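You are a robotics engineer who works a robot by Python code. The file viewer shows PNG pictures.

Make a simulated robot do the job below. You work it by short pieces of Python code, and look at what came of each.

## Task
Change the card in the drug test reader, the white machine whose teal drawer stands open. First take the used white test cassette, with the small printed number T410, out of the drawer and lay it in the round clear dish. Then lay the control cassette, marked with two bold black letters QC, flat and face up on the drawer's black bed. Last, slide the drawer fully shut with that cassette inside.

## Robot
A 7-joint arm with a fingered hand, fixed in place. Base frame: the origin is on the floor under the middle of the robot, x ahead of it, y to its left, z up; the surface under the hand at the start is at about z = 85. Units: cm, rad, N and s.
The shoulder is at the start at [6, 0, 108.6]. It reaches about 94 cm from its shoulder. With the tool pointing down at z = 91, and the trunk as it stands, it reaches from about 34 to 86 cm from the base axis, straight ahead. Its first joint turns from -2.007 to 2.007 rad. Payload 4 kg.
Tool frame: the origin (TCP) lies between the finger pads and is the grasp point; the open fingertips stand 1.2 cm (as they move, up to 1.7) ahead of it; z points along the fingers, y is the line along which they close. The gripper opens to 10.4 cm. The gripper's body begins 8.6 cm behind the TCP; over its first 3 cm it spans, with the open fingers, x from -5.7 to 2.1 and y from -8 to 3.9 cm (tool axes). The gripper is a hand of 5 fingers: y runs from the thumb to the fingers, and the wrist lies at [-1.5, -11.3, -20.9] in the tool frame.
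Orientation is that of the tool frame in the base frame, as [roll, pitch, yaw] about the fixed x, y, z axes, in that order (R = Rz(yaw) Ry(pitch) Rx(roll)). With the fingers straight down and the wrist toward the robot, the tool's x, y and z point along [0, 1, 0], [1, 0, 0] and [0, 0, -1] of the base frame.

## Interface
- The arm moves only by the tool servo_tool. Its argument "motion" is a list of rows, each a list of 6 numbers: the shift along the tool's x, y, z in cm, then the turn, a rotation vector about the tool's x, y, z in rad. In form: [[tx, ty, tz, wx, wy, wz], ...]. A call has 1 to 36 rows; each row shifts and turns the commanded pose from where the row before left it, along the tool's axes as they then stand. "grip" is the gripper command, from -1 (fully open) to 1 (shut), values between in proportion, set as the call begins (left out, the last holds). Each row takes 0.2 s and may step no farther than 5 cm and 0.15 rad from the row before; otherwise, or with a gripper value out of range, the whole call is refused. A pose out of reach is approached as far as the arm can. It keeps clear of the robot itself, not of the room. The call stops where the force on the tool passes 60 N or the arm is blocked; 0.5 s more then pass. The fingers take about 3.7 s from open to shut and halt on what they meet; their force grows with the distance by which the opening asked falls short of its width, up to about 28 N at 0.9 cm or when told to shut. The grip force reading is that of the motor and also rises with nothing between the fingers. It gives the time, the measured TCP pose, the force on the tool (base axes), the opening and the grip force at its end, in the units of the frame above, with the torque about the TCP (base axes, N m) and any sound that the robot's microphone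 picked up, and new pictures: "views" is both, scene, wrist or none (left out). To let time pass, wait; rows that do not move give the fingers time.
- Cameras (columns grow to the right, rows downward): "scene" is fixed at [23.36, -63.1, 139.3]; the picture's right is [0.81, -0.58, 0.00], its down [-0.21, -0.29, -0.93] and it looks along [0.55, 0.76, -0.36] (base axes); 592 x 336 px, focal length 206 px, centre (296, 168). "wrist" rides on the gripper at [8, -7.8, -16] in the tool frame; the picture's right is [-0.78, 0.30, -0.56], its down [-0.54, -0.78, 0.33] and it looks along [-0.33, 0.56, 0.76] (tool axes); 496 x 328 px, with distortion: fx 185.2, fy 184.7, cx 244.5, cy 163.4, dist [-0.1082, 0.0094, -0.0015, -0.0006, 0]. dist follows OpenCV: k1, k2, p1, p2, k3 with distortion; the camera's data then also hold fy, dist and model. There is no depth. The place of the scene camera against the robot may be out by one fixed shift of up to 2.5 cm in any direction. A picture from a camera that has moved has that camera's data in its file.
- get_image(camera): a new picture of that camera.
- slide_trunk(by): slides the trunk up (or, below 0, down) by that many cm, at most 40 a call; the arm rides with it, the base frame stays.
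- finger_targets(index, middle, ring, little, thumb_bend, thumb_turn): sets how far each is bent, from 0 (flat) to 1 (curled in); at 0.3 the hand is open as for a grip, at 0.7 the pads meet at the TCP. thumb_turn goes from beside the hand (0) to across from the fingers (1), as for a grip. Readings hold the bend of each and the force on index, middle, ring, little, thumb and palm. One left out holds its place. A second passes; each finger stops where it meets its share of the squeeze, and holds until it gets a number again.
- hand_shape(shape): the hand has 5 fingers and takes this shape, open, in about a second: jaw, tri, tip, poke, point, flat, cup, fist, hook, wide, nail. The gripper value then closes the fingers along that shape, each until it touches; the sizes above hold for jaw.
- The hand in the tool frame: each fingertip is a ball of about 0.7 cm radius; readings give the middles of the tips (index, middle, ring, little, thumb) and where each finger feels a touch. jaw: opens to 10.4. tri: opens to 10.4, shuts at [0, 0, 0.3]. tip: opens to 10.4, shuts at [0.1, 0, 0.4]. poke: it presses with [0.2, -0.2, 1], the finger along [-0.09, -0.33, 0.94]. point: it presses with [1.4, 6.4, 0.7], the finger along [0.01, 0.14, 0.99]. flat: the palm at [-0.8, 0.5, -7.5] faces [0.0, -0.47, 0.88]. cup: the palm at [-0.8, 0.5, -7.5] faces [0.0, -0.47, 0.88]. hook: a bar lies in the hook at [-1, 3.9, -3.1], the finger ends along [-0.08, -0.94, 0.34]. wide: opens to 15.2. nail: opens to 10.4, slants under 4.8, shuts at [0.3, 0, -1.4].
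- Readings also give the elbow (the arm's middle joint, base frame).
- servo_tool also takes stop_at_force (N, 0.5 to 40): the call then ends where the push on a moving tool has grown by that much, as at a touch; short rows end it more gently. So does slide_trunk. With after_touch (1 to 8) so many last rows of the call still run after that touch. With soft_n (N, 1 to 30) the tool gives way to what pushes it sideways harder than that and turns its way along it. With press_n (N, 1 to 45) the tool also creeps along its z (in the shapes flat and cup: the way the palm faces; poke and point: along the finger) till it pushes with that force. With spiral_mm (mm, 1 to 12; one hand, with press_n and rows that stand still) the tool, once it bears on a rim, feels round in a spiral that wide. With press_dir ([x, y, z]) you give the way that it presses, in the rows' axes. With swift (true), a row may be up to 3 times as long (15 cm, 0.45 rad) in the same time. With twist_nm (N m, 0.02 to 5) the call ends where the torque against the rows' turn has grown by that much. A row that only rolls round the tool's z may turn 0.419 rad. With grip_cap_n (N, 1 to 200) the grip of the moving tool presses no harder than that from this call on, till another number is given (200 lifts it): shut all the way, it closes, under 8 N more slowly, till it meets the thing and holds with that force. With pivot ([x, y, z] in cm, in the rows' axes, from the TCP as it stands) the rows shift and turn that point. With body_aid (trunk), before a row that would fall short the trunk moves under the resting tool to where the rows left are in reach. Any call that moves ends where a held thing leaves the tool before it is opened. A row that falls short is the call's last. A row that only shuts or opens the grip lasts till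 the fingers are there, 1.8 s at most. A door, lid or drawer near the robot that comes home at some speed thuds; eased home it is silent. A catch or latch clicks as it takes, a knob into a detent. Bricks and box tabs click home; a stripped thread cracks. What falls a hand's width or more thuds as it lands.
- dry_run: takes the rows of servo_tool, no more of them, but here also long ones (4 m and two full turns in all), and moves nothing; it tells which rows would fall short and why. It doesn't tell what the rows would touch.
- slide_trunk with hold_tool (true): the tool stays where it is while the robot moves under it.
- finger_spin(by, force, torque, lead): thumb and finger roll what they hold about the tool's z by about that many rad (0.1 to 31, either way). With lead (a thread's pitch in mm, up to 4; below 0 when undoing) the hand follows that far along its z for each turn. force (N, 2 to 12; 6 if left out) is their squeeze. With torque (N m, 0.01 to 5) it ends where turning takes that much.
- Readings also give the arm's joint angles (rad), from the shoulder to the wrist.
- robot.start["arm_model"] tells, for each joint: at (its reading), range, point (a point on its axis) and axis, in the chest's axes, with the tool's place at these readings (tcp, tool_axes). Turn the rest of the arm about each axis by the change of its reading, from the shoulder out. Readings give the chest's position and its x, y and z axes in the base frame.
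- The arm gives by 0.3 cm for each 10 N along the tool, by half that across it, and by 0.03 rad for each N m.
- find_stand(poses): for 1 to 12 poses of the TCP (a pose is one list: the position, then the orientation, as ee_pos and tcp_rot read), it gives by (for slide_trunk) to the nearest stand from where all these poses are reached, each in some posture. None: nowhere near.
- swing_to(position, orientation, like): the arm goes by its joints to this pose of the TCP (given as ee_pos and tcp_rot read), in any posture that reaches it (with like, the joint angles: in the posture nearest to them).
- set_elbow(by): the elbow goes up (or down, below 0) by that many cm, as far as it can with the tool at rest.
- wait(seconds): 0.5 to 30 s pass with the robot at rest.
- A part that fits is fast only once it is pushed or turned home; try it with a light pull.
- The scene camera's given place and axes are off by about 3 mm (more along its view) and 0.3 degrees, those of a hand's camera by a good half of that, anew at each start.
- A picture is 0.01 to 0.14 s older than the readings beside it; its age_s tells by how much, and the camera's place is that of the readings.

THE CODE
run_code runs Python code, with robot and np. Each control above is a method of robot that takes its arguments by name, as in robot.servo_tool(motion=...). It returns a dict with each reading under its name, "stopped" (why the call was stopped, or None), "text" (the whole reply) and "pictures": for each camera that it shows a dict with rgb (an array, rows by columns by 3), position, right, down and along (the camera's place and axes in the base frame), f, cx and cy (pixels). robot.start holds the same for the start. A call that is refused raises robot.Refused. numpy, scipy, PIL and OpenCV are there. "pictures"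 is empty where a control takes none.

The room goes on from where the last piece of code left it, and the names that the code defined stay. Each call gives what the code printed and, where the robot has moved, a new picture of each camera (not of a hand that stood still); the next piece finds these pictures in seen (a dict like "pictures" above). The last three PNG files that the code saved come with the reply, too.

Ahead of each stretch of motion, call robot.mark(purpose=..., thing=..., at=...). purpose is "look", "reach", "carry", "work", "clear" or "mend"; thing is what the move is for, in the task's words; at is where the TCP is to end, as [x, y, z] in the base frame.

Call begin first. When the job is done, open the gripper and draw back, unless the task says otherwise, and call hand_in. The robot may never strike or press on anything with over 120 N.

Request:
begin()

```text
The code runs in /workdir/runs/start0.
clock: 0.0
ee_pos: [50.59, -12.37, 113.95]
tcp_rot: [-3.139, -0.001, 1.571]
wrist_force: [0.1, 0.3, 0.0]
wrist_torque: [-0.02, -0.01, 0.04]
gripper_width: 10.39
finger_force: 0.1
shape: jaw
bend: [0.3, 0.3, 0.3, 0.3, 0.3, 0.97]
finger forces: [0.0, 0.0, 0.0, 0.1, 0.0, 0.1]
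fingertips: [[0.64, 5.83, 0.27], [-1.09, 5.93, 0.36], [-2.8, 5.89, 0.03], [-4.31, 5.72, -1.92], [-0.03, -5.86, 0.18]]
joint angles: [0.585, 0.058, 0.197, 1.765, 0.33, 0.74, -0.571]
elbow: [7.69, -0.92, 143.41]
trunk travel left (down, up): [-66.6, 32.4]
chest position: [0.14, 0.17, 108.71]
chest axes: [[1.0, 0.0002, -0.0009], [-0.0002, 1.0, -0.0003], [0.0009, 0.0003, 1.0]]
at 0 s; pictures: scene, wrist
```

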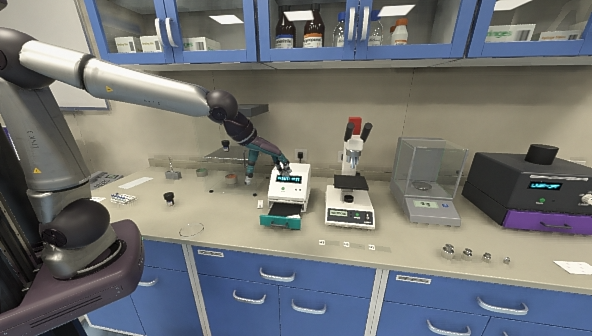

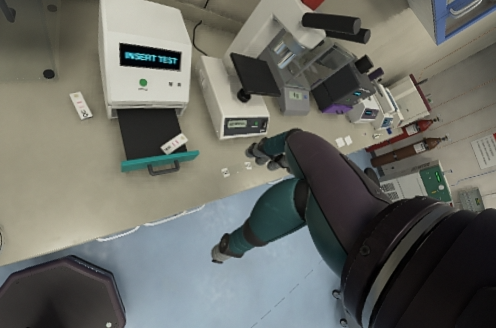

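```python
from PIL import Image
import cv2
print(robot.start.keys())
print(robot.start['arm_model'])
P=robot.start['pictures']
for k,p in P.items():
    print(k,{a:(b if a!='rgb' else b.shape) for a,b in p.items()})
def save(p,name,box=None,s=3):
    im=Image.fromarray(np.asarray(p['rgb'] if isinstance(p,dict) else p).astype(np.uint8))
    if box: im=im.crop(box)
    im=im.resize((int(im.width*s),int(im.height*s)),Image.BICUBIC); im.save(name)
save(P['scene'],'a.png',(150,130,420,280),5)
save(P['wrist'],'b.png',None,3)
```

```text
dict_keys(['stopped', 'text', 'clock', 'ee_pos', 'tcp_rot', 'wrist_force', 'wrist_torque', 'gripper_width', 'finger_force', 'shape', 'bend', 'finger forces', 'fingertips', 'joint angles', 'elbow', 'trunk travel left (down, up)', 'chest position', 'chest axes', 'pictures', 'arm_model'])
{'at': [0.58503, 0.05829, 0.19705, 1.76453, 0.33057, 0.74002, -0.57072], 'range': [[-1.95477, 1.95477], [-0.31416, 2.70526], [-2.56563, 2.56563], [0.03491, 2.6529], [-2.86234, 2.86234], [-2.00713, 2.00713], [-3.00197, 3.00197]], 'point': [[5.92, -0.03, -9.98], [5.91, -0.03, 0.02], [6.41, -0.37, 10.5], [7.58, -1.17, 34.96], [17.64, -5.25, 32.18], [39.0, -13.91, 26.29], [43.22, -13.91, 20.7]], 'axis': [[0.0009, 0.0003, -1.0], [0.5522, 0.8337, 0.0007], [0.0478, -0.0325, 0.9983], [0.3786, 0.9255, 0.012], [0.8978, -0.3641, -0.2477], [0.4311, 0.8415, 0.3257], [0.6025, 0.0003, -0.7981]], 'slides': [False, False, False, False, False, False, False], 'tcp': [50.37, -12.4, 5.38], 'tool_axes': [[-0.0002, 1.0, 0.0003], [1.0, 0.0002, 0.0008], [0.0008, 0.0003, -1.0]]}
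scene {'position': array([ 23.36, -63.1 , 139.3 ]), 'right': array([ 0.8116, -0.5843,  0.    ]), 'down': array([-0.2105, -0.2924, -0.9328]), 'along': array([ 0.545 ,  0.757 , -0.3603]), 'f': 205.7, 'cx': 296.0, 'cy': 168.0, 'age_s': 0.091, 'rgb': (336, 592, 3)}
wrist {'position': array([ 42.83,  -4.27, 129.97]), 'right': array([ 0.2954, -0.7765,  0.5565]), 'down': array([-0.7777, -0.5338, -0.332 ]), 'along': array([ 0.5549, -0.3347, -0.7616]), 'f': 185.2, 'cx': 244.5, 'cy': 163.4, 'fy': 184.7, 'dist': array([-0.1082,  0.0094, -0.0015, -0.0006,  0.    ]), 'model': 'radial', 'age_s': 0.026, 'rgb': (328, 496, 3)}
at 0 s; pictures: a.png, b.png
```

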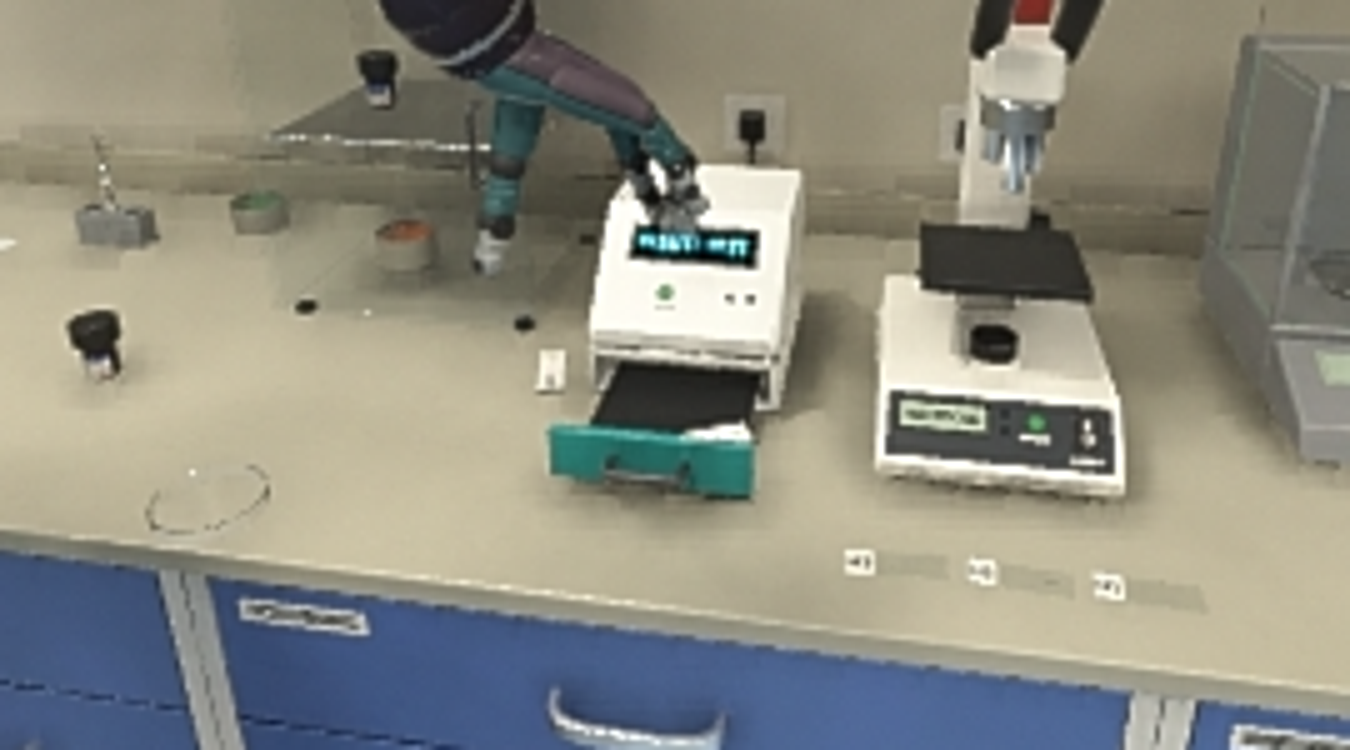

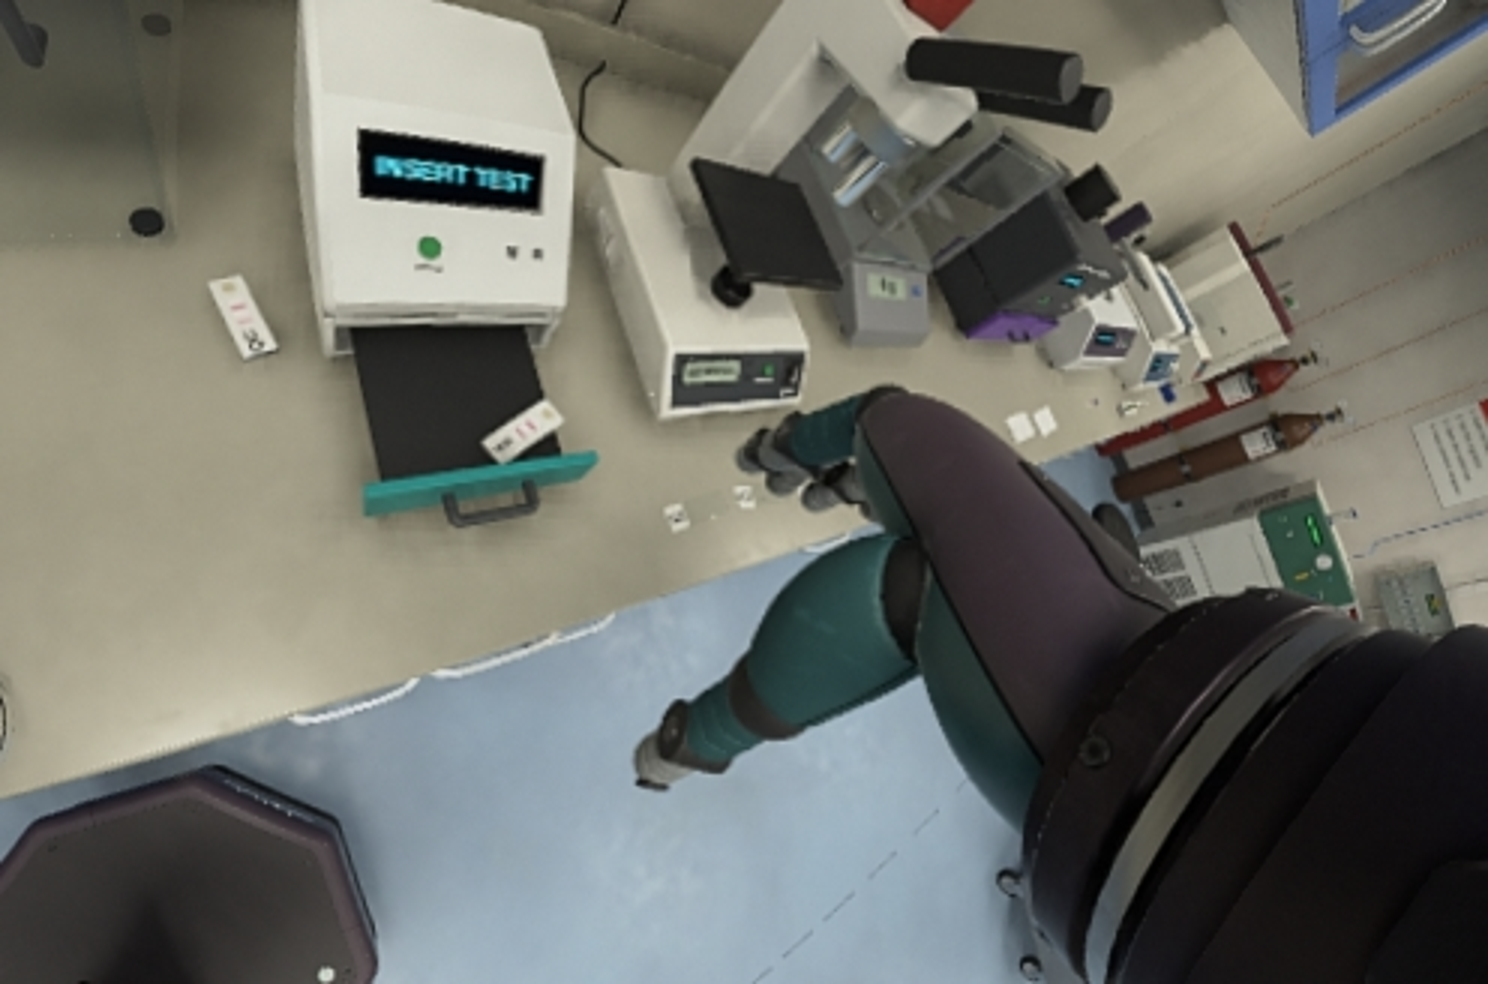

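```python
from scipy.spatial.transform import Rotation as Rot
np.set_printoptions(precision=2,suppress=True,linewidth=160)
def Kmat(p): return np.array([[p['f'],0,p['cx']],[0,p.get('fy',p['f']),p['cy']],[0,0,1.]])
def ray(p,uv):
    if 'dist' in p:
        xy=cv2.undistortPointsIter(np.array([[uv]],float),Kmat(p),np.array(p['dist'],float),None,None,(3,100,1e-9))[0,0]
    else: xy=[(uv[0]-p['cx'])/p['f'],(uv[1]-p['cy'])/p['f']]
    d=xy[0]*np.array(p['right'])+xy[1]*np.array(p['down'])+np.array(p['along'])
    return np.array(p['position'],float),d/np.linalg.norm(d)
def onz(p,uv,z):
    o,d=ray(p,uv); return o+d*(z-o[2])/d[2]
def proj(p,X):
    X=np.atleast_2d(np.array(X,float))-p['position']
    c=np.stack([X@p['right'],X@p['down'],X@p['along']],1)
    return cv2.projectPoints(c,np.zeros(3),np.zeros(3),Kmat(p),np.array(p.get('dist',np.zeros(5)),float))[0][:,0]
def tri(*obs):
    A=np.zeros((3,3));b=np.zeros(3);rs=[ray(p,uv) for p,uv in obs]
    for o,d in rs:
        M=np.eye(3)-np.outer(d,d);A+=M;b+=M@o
    X=np.linalg.solve(A,b)
    return X,np.array([np.linalg.norm(np.cross(X-o,d)) for o,d in rs])
def avg(cam,n=8):
    ps=[robot.get_image(camera=cam)['pictures'][cam] for i in range(n)]
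    p=dict(ps[-1]);p['rgb']=np.mean([q['rgb'] for q in ps],0);return p
S0=avg('scene');W0=avg('wrist')
save(S0,'a.png',(245,180,325,240),15)
save(W0,'b.png',(60,80,210,185),9)
save(S0,'c.png',(160,205,220,250),15)
```

```text
at 0 s; pictures: a.png, b.png, c.png
```

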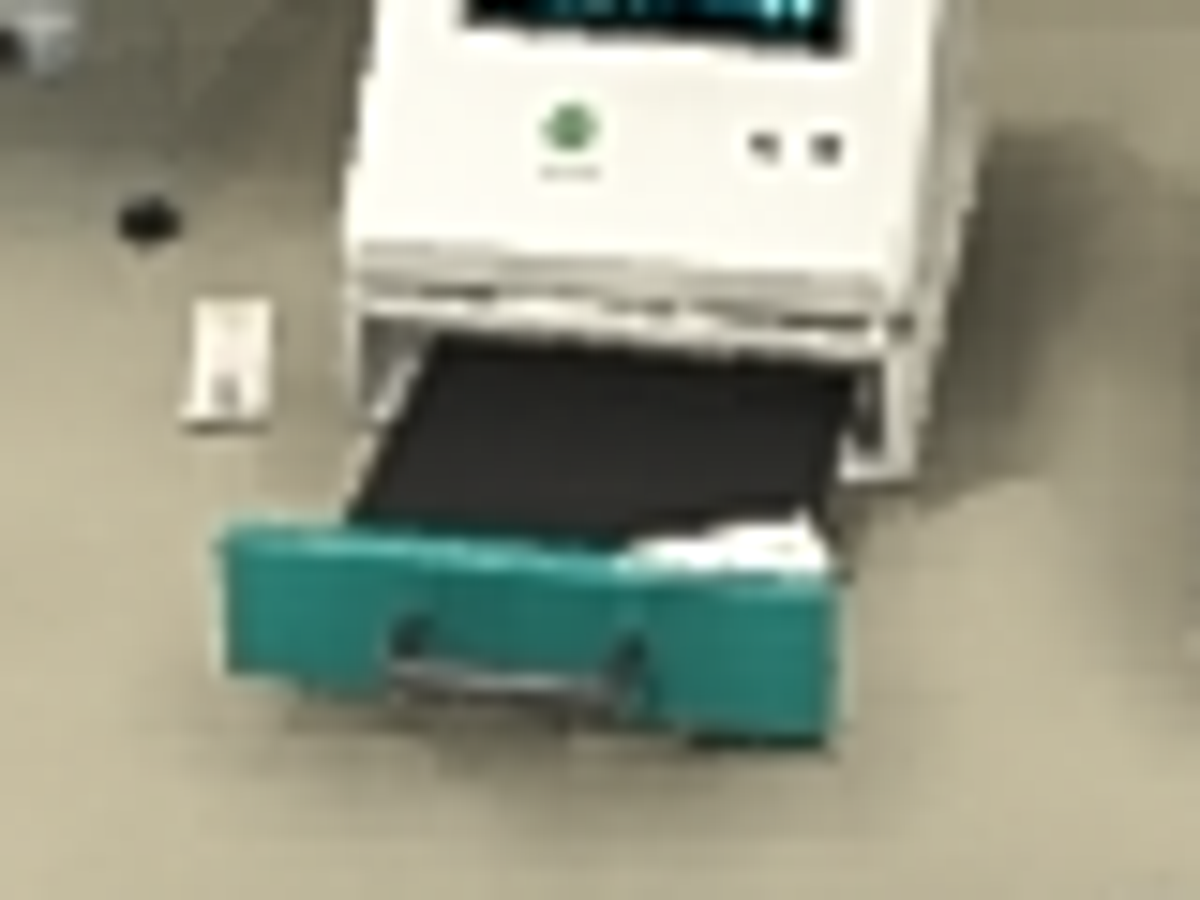

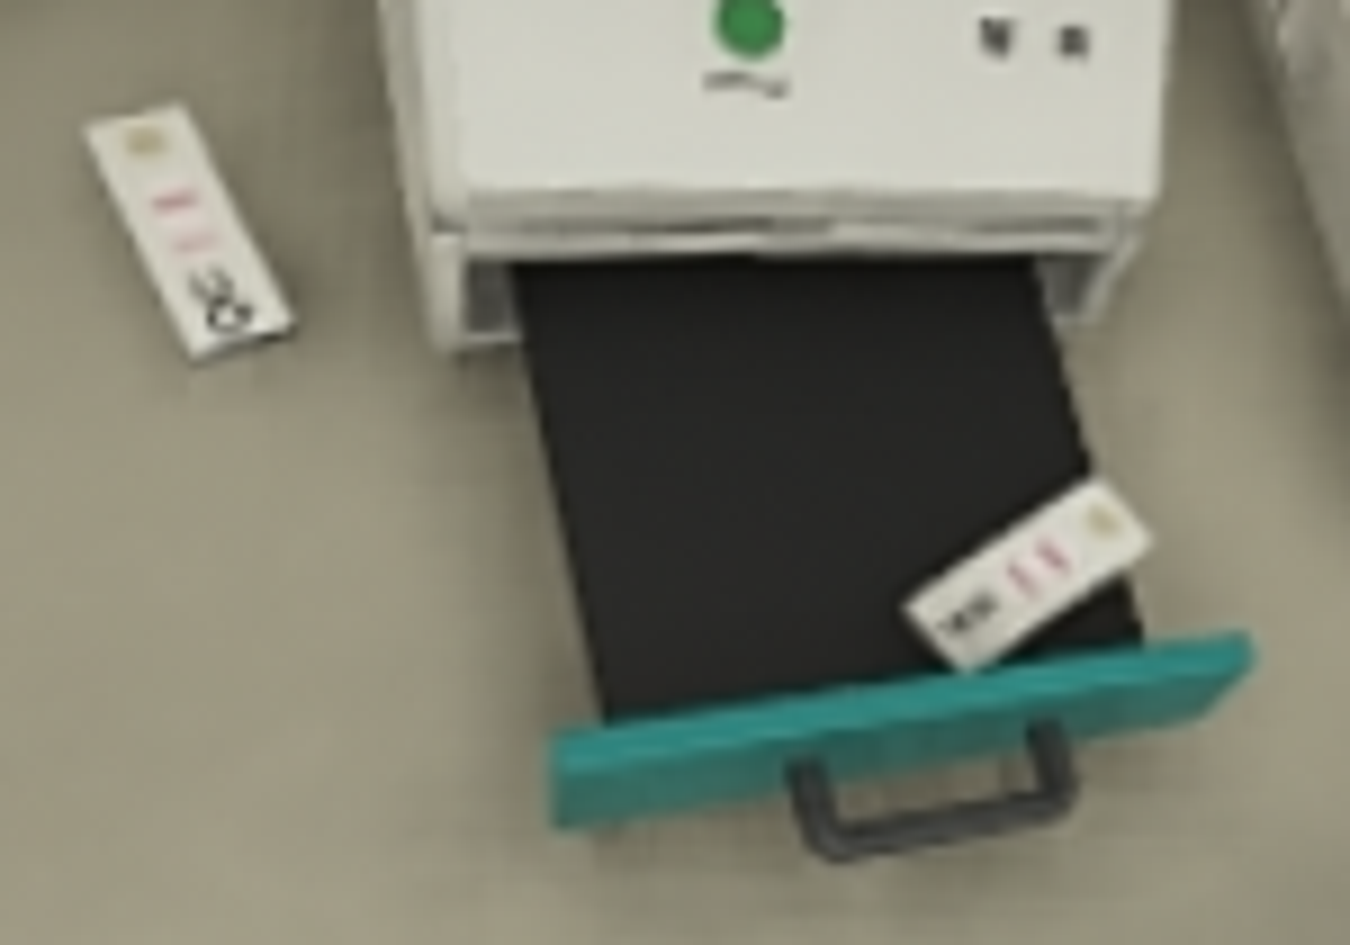

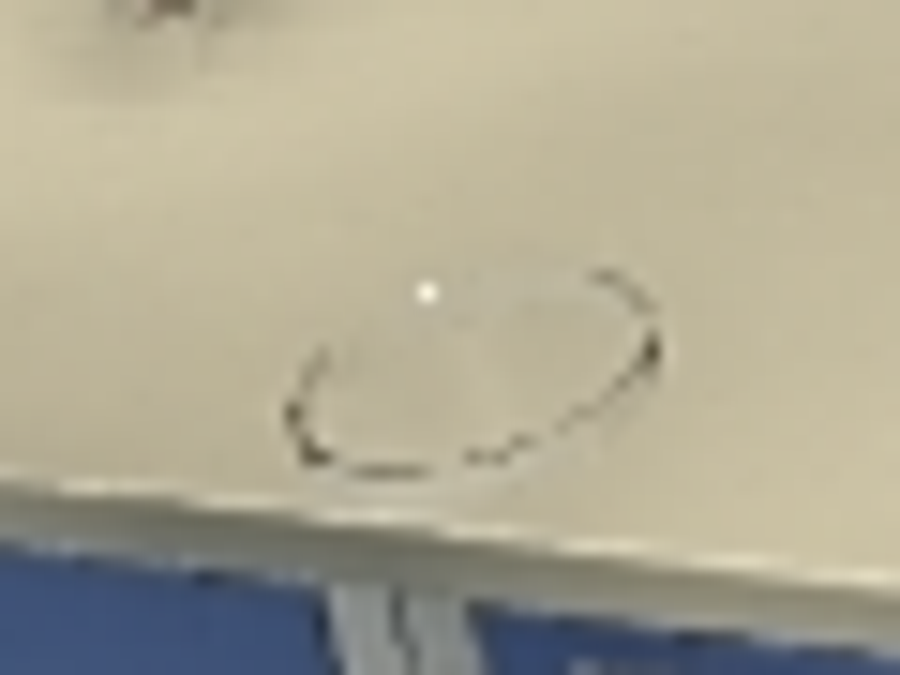

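```python
s=lambda x,y:(245+x/15,180+y/15)
w=lambda x,y:(60+x/9,80+y/9)
pairs={'green':(s(570,127),w(749,22)),'b1':(s(765,146),w(996,37)),'b2':(s(826,149),w(1073,42)),
'frontTL':(s(222,545),w(555,770)),'frontTR':(s(838,595),w(1255,655)),'frontBL':(s(228,675),w(555,828)),'frontBR':(s(828,745),w(1200,717)),
'QC':(s(230,362),w(188,228)),'foot':(s(148,222),(146/3,222/3)),'hL':(s(410,635),w(803,768)),'hR':(s(630,652),w(1043,728)),
'Tcorner':(s(805,515),w(1103,476)),'slide1':((150+859/5,130+562/5),(677/3,517/3)),'slide2':((150+982/5,130+572/5),(744/3,496/3)),'bodyBR':(s(912,480),w(1095,322))}
for k,(a,b) in pairs.items():
    print(k,*tri((S0,a),(W0,b)),' on85 s',onz(S0,a,85),'w',onz(W0,b,85))
for uv in [(290,415),(320,462),(400,472),(500,455),(600,405),(655,350),(610,275),(428,293),(322,350)]:
    print(onz(S0,(160+uv[0]/15,205+uv[1]/15),86))
R0=Rot.from_euler('xyz',robot.start['tcp_rot']).as_matrix()
tips=np.array(robot.start['fingertips'])@R0.T+robot.start['ee_pos']
print((proj(S0,tips)-[150,130])*5,proj(W0,tips)*3)
```

```text
green [68.14  8.37 97.29] [0.67 0.67]  on85 s [80.02 28.56 85.  ] w [78.82 13.2  85.  ]
b1 [72.5   4.47 96.94] [0.6 0.6]  on85 s [85.22 22.83 85.  ] w [84.33  7.67 85.  ]
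b2 [73.74  3.06 97.08] [0.6 0.6]  on85 s [86.97 21.26 85.  ] w [86.23  5.79 85.  ]
frontTL [53.44  2.6  91.21] [0.75 0.75]  on85 s [56.41 11.03 85.  ] w [56.03  3.52 85.  ]
frontTR [65.18 -9.09 91.58] [0.61 0.61]  on85 s [70.06 -1.94 85.  ] w [ 69.83 -10.09  85.  ]
frontBL [53.4   2.55 87.07] [0.83 0.83]  on85 s [53.67  5.14 85.  ] w [54.78  2.69 85.  ]
frontBR [65.02 -9.17 87.04] [0.77 0.77]  on85 s [65.66 -7.32 85.  ] w [66.97 -9.59 85.  ]
QC [61.3  18.22 86.61] [0.9 0.9]  on85 s [61.41 20.5  85.  ] w [62.98 18.98 85.  ]
foot [63.25 28.6  86.56] [0.89 0.89]  on85 s [63.4  31.08 85.  ] w [64.97 29.76 85.  ]
hL [56.93 -1.39 89.3 ] [0.82 0.82]  on85 s [58.8   3.76 85.  ] w [59.36 -1.28 85.  ]
hR [61.08 -5.6  89.49] [0.72 0.72]  on85 s [63.54 -0.64 85.  ] w [63.98 -5.93 85.  ]
Tcorner [68.39 -3.36 89.7 ] [0.65 0.65]  on85 s [71.73  1.97 85.  ] w [72.22 -3.36 85.  ]
slide1 [ 67.7  -18.85  86.1 ] [0.65 0.65]  on85 s [ 67.77 -18.12  85.  ] w [ 69.09 -19.44  85.  ]
slide2 [ 74.4  -24.76  85.91] [0.56 0.56]  on85 s [ 74.5  -24.28  85.  ] w [ 75.75 -25.43  85.  ]
bodyBR [74.51 -0.55 87.08] [0.67 0.67]  on85 s [75.6   1.56 85.  ] w [76.91 -0.44 85.  ]
[24.87 18.17 86.  ]
[25.21 15.63 86.  ]
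[26.82 14.   86.  ]
[29.05 13.2  86.  ]
[31.61 13.81 86.  ]
[33.36 15.39 86.  ]
[33.15 19.67 86.  ]
[28.82 21.77 86.  ]
[26.   20.69 86.  ]
[[680.46 220.04]
 [696.83 229.64]
 [711.76 233.81]
 [723.72 212.78]
 [516.72 267.77]] [[751.61 461.24]
 [782.73 483.08]
 [817.41 502.81]
 [875.39 510.39]
 [662.11 764.66]]
at 0 s; pictures: none, as the robot has not moved
```

```python
from scipy.optimize import least_squares
def sh(p,d):
    q=dict(p);q['position']=np.array(p['position'])+d;return q
def res(d):
    S=sh(S0,d);r=[]
    for k,(a,b) in pairs.items():
        X,e=tri((S,a),(W0,b)); r+=list(proj(S,X)[0]-a)+list(proj(W0,X)[0]-b)
    r+=list(proj(S,tips[4])[0]-np.array([150+487/5,130+260/5]))
    for k in ['slide1','slide2']:
        r.append((tri((S,pairs[k][0]),(W0,pairs[k][1]))[0][2]-85.1)*1)
    return r
f=least_squares(res,[0,0,0.]);dS=f.x;print(dS,f.fun[-4:])
S0c=sh(S0,dS)
for k,(a,b) in pairs.items(): print(k,*tri((S0c,a),(W0,b)))
print((proj(S0c,tips)-[150,130])*5)
for z in (88.5,89,89.5):
    c=np.array([onz(W0,w(*q),z) for q in [(900,605),(1103,476),(1153,541),(965,676)]]);print(c,c.mean(0),np.linalg.norm(c-np.roll(c,1,0),axis=1))
c=np.array([onz(W0,w(*q),85.5) for q in [(82,124),(180,103),(293,322),(195,355)]]);print(c,c.mean(0),np.linalg.norm(c-np.roll(c,1,0),axis=1))
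for uv in [(290,415),(320,462),(400,472),(500,455),(600,405),(655,350),(610,275),(428,293),(322,350)]:
    print(onz(S0c,(160+uv[0]/15,205+uv[1]/15),86.3))
print('dish wrist',onz(W0,(1.5,238),86.3))
for q in [(512,262),(1030,258),(1145,640),(608,722)]: print('bed',onz(W0,w(*q),88.5))
save(S0,'a.png',(200,90,330,200),10)
```

```text
[ 1.45 -1.31 -0.18] [-0.67  0.68 -0.21 -0.34]
green [70.26  9.07 95.62] [0.05 0.05]
b1 [74.75  4.93 95.33] [0.03 0.03]
b2 [76.02  3.44 95.49] [0.07 0.07]
frontTL [54.63  2.64 90.01] [0.07 0.07]
frontTR [66.73 -9.42 90.29] [0.06 0.06]
frontBL [54.56  2.56 85.84] [0. 0.]
frontBR [66.52 -9.49 85.69] [0.07 0.07]
QC [62.89 19.02 84.95] [0.11 0.11]
foot [65.02 29.98 84.72] [0.09 0.09]
hL [58.21 -1.47 88.01] [0.04 0.04]
hR [62.49 -5.81 88.18] [0.01 0.01]
Tcorner [70.12 -3.43 88.23] [0.01 0.01]
slide1 [ 69.16 -19.48  84.89] [0.01 0.01]
slide2 [ 75.97 -25.55  84.76] [0.03 0.03]
bodyBR [76.51 -0.47 85.45] [0.05 0.05]
[[650.52 216.21]
 [666.29 225.72]
 [680.5  229.79]
 [691.45 208.68]
 [483.67 263.38]]
[[63.17 -1.11 88.5 ]
 [69.93 -3.43 88.5 ]
 [69.04 -5.56 88.5 ]
 [62.43 -3.44 88.5 ]] [66.14 -3.39 88.5 ] [2.44 7.15 2.31 6.95]
[[62.92 -1.15 89.  ]
 [69.61 -3.44 89.  ]
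 [68.73 -5.54 89.  ]
 [62.19 -3.45 89.  ]] [65.86 -3.4  89.  ] [2.41 7.07 2.28 6.86]
[[62.68 -1.19 89.5 ]
 [69.28 -3.45 89.5 ]
 [68.41 -5.53 89.5 ]
 [61.96 -3.46 89.5 ]] [65.58 -3.41 89.5 ] [2.38 6.98 2.25 6.78]
[[63.52 22.52 85.5 ]
 [65.55 21.34 85.5 ]
 [62.18 15.23 85.5 ]
 [60.04 16.27 85.5 ]] [62.82 18.84 85.5 ] [7.15 2.34 6.98 2.38]
[26.3  16.13 86.3 ]
[26.64 13.62 86.3 ]
[28.24 12.   86.3 ]
[30.44 11.21 86.3 ]
[32.98 11.82 86.3 ]
[34.72 13.38 86.3 ]
[34.5  17.62 86.3 ]
[30.21 19.7  86.3 ]
[27.42 18.64 86.3 ]
dish wrist [33.81 12.6  86.3 ]
bed [65.41 11.4  88.5 ]
bed [74.83  1.79 88.5 ]
bed [66.21 -6.83 88.5 ]
bed [56.61  2.65 88.5 ]
at 0 s; pictures: a.png
```

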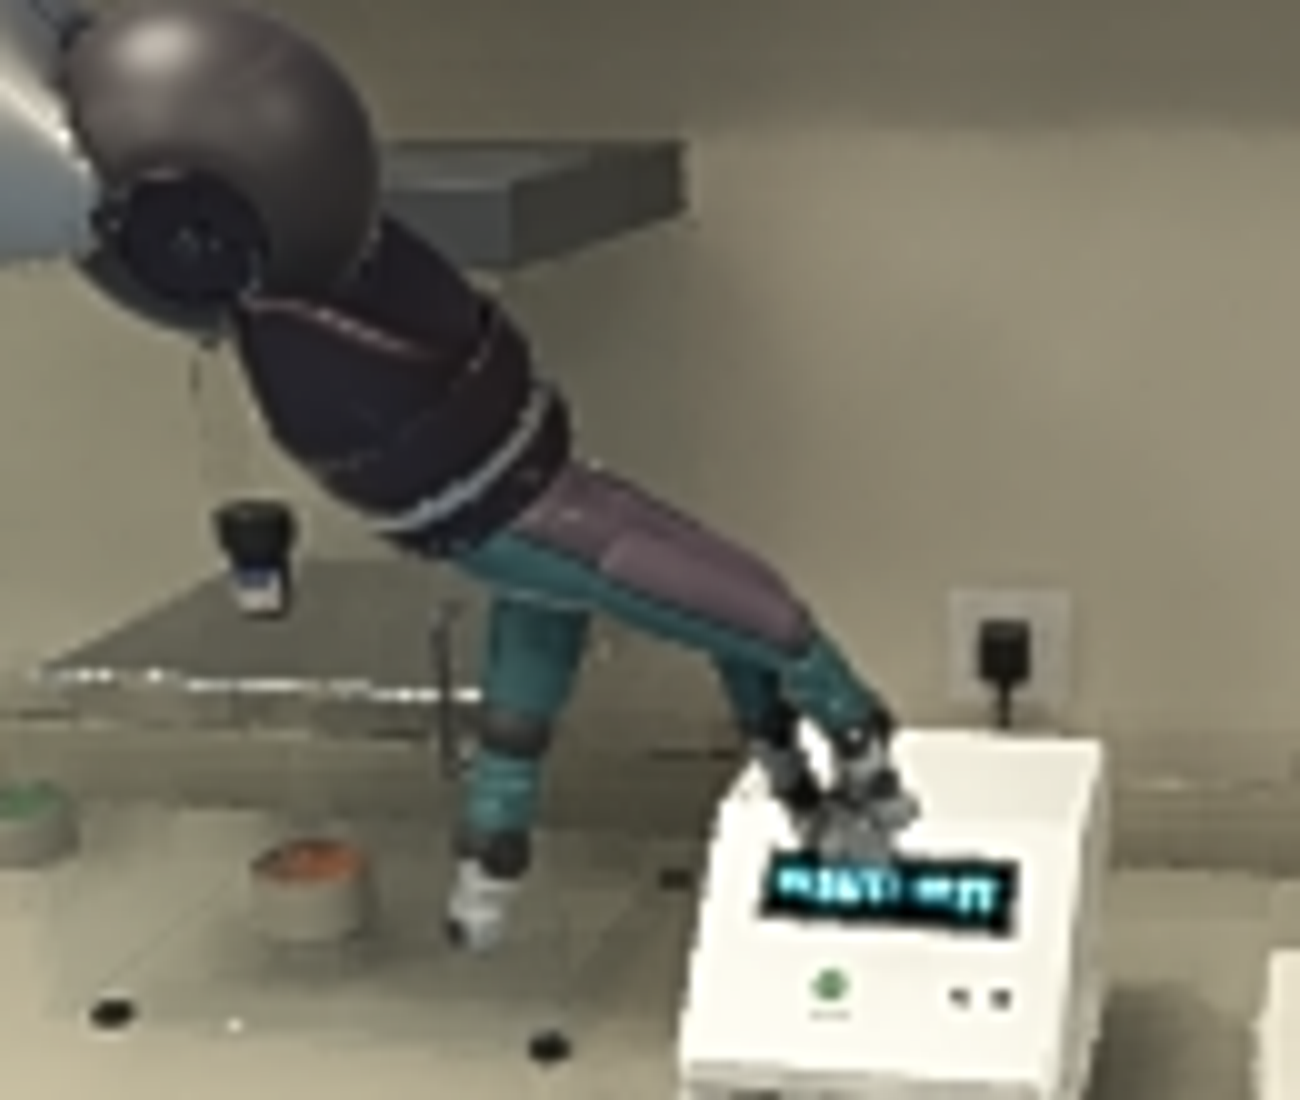

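```python
from scipy.spatial.transform import Slerp
from scipy.interpolate import PchipInterpolator
last=robot.start
def Rdown(deg,leanx=0,leany=0):
    t=np.radians(deg);y=np.array([np.cos(t),np.sin(t),0]);z=np.array([0,0,-1.]);R=np.stack([np.cross(y,z),y,z],1)
    return R@Rot.from_rotvec([0,np.radians(leany),0]).as_matrix()@Rot.from_rotvec([np.radians(leanx),0,0]).as_matrix()
def pose(r=None):
    r=r or last;return np.array(r['ee_pos'],float),Rot.from_euler('xyz',r['tcp_rot']).as_matrix()
def rel(a,b): return list(a[1].T@(np.array(b[0])-a[0]))+list(Rot.from_matrix(a[1].T@b[1]).as_rotvec())
def path(wps,step=3.,turn=0.11,start=None,n=None):
    ps=[start or pose()]+[(np.array(p,float),R) for p,R in wps]
    L=[0]
    for a,b in zip(ps,ps[1:]):
        r=np.array(rel(a,b));L.append(L[-1]+max(np.linalg.norm(r[:3])/step,np.linalg.norm(r[3:])/turn,1e-3))
    n=n or max(2,int(np.ceil(L[-1]*1.15)))
    u=np.linspace(0,1,n+1);u=np.clip((0.5*u+0.5*(3*u**2-2*u**3))*L[-1],0,L[-1])
    X=PchipInterpolator(L,np.array([p for p,R in ps]))(u);Rs=Slerp(L,Rot.from_matrix([R for p,R in ps]))(u).as_matrix()
    q=list(zip(X,Rs));return [[float(v) for v in rel(a,b)] for a,b in zip(q,q[1:])]
def do(r,show=True):
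    global last;last=r
    if show: print(r['text'])
    return r
def dry(wps,start=None):
    ps=[start or pose()]+[(np.array(p,float),R) for p,R in wps]
    print(robot.dry_run(motion=[[float(v) for v in rel(a,b)] for a,b in zip(ps,ps[1:])])['text'])
dry([([66.8,-3.6,96],Rdown(71.5)),([66.8,-3.6,88],Rdown(71.5)),([66.8,-3.6,96],Rdown(71.5)),([30.5,15.5,93],Rdown(71.5)),([30.5,15.5,85.5],Rdown(71.5)),([30.5,15.5,93],Rdown(71.5)),([60,16,93],Rdown(-29)),([62.8,18.8,85],Rdown(-29))])
save(S0,'a.png',(190,95,290,205),10)
save(W0,'b.png',(0,0,130,130),8)
```

```text
every row is in reach
fingertips at the last pose, as now bent (base frame): [[68.1, 16.5, 84.7], [67.4, 14.9, 84.6], [66.6, 13.5, 85.0], [65.7, 12.2, 86.9], [57.6, 21.6, 84.8]]
at 0 s; pictures: scene, wrist, a.png, b.png
```

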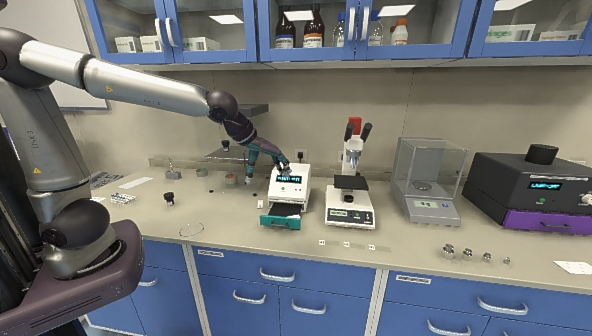

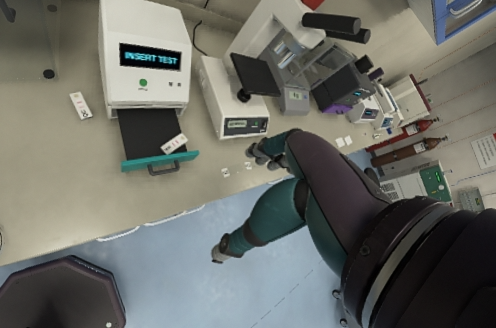

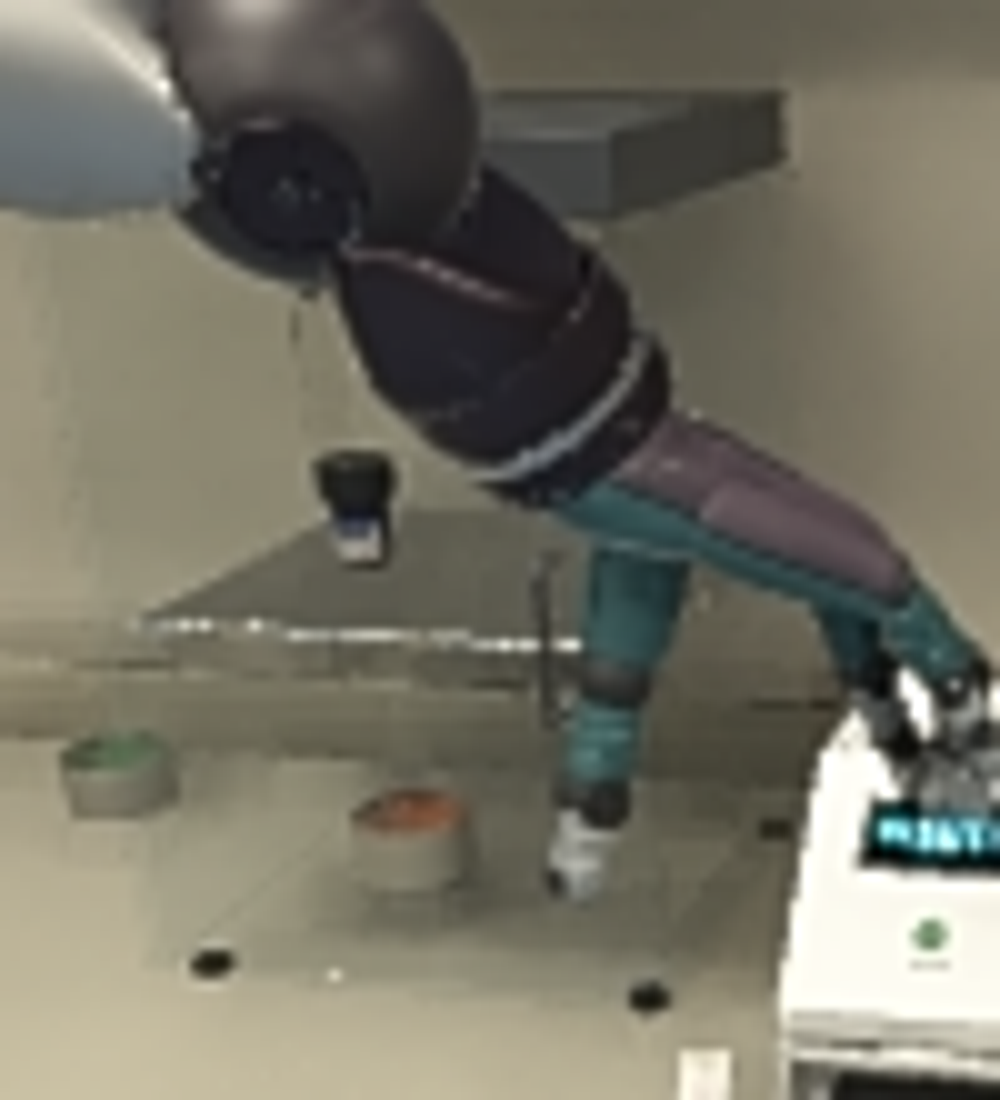

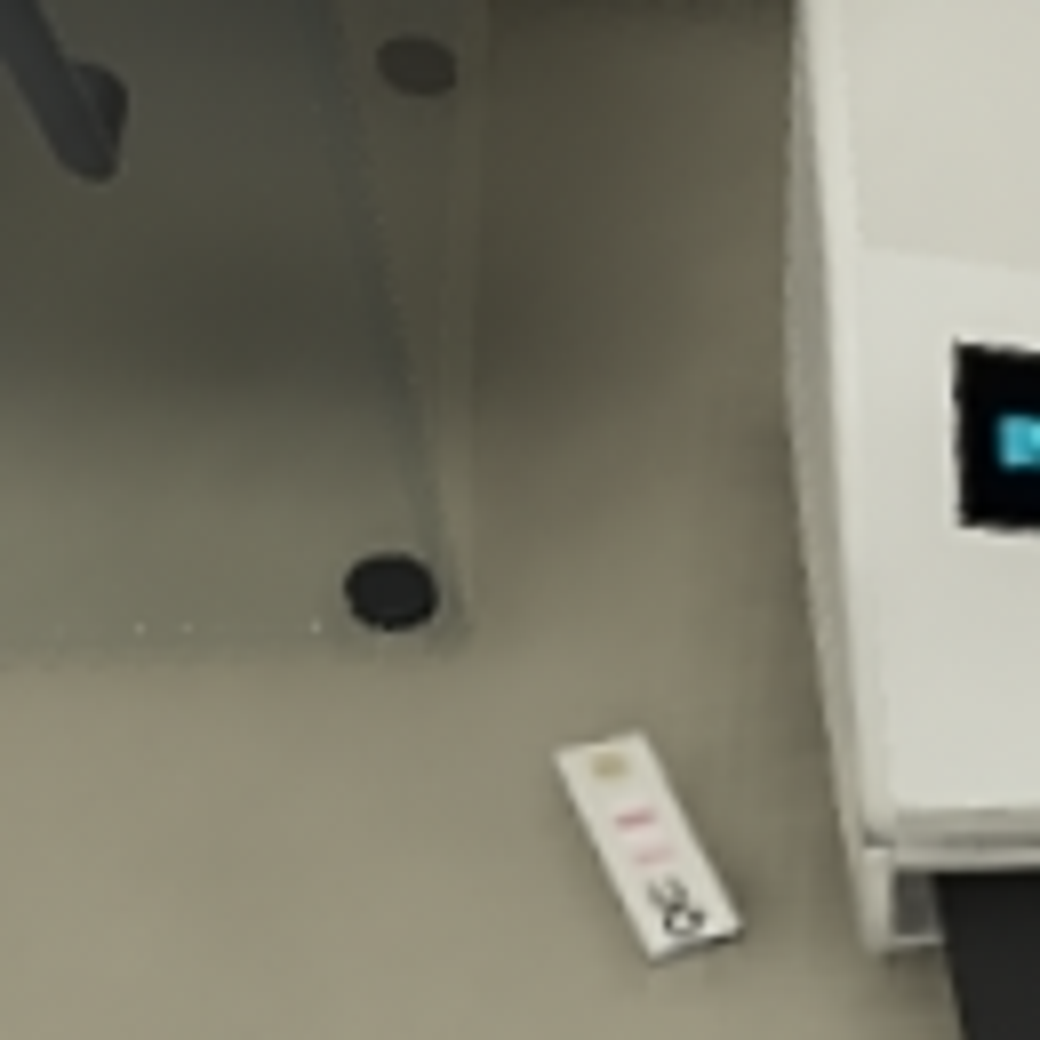

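```python
print('cab handle low end',tri((S0c,(190+55.0,95+72.5)),(W0,(95/8,165/8))))
print('cab corner',onz(W0,(470/8,645/8),85.5),onz(W0,(0,660/8),85.5))
robot.mark(purpose='reach',thing='used test cassette T410',at=[66.8,-3.6,88])
do(robot.hand_shape(shape='nail'),False)
rows=path([([63.5,-5.5,101],Rdown(58)),([66.7,-3.6,94],Rdown(71.5))]);print(len(rows))
r=do(robot.servo_tool(motion=rows,grip=0.35))
```

```text
cab handle low end (array([ 59.79,  27.03, 102.88]), array([0.11, 0.11]))
cab corner [64.79 26.56 85.5 ] [56.62 34.56 85.5 ]
14
clock: 5.2
ee_pos: [66.45, -3.68, 94.19]
tcp_rot: [-3.139, 0.001, 2.817]
wrist_force: [0.3, -0.5, -0.4]
wrist_torque: [-0.04, -0.01, 0.01]
gripper_width: 3.38
finger_force: 0.0
shape: nail
bend: [0.69, 0.93, 0.95, 0.96, 0.5, 1.0]
finger forces: [0.0, 0.0, 0.0, 0.0, 0.1, 0.0]
fingertips: [[0.24, 2.36, -1.46], [-0.85, -0.43, -4.72], [-2.55, -0.65, -5.55], [-3.7, -0.8, -6.09], [0.18, -2.48, -1.5]]
joint angles: [0.466, 0.969, 0.436, 1.061, 0.319, 1.105, -1.604]
elbow: [31.55, -13.11, 128.55]
joints allow a turn about the tool's z of: [3.665, -0.873]
trunk travel left (down, up): [-66.6, 32.4]
chest position: [0.26, 0.05, 108.56]
chest axes: [[1.0, 0.0, -0.002], [0.0, 1.0, 0.0], [0.002, 0.0, 1.0]]
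at 5 s; pictures: scene, wrist
```

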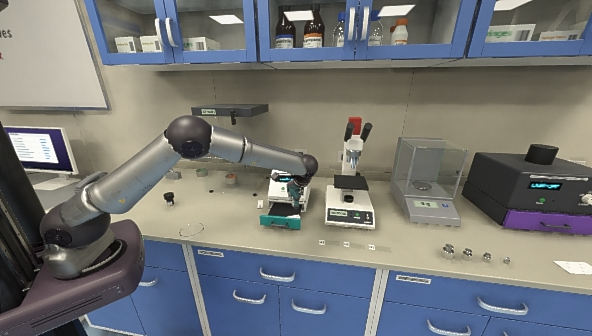

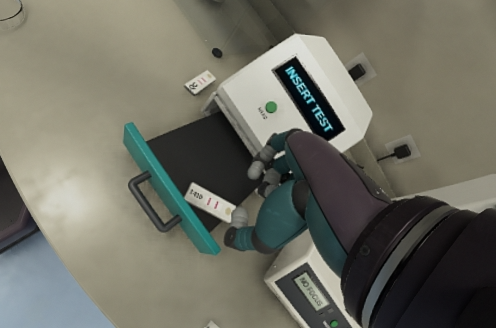

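```python
W1=avg('wrist');S1=sh(avg('scene'),dS)
g=robot.get_image(camera='wrist');print(g['text'],g.keys())
print(W1['position'])
save(W1,'a.png',(110,105,290,265),7)
save(S1,'b.png',(250,160,330,240),12)
save(W1,'c.png',(160,35,290,135),9)
```

```text
taken dict_keys(['stopped', 'text', 'taken', 'pictures'])
[ 56.58  -8.35 110.35]
at 5 s; pictures: a.png, b.png, c.png
```

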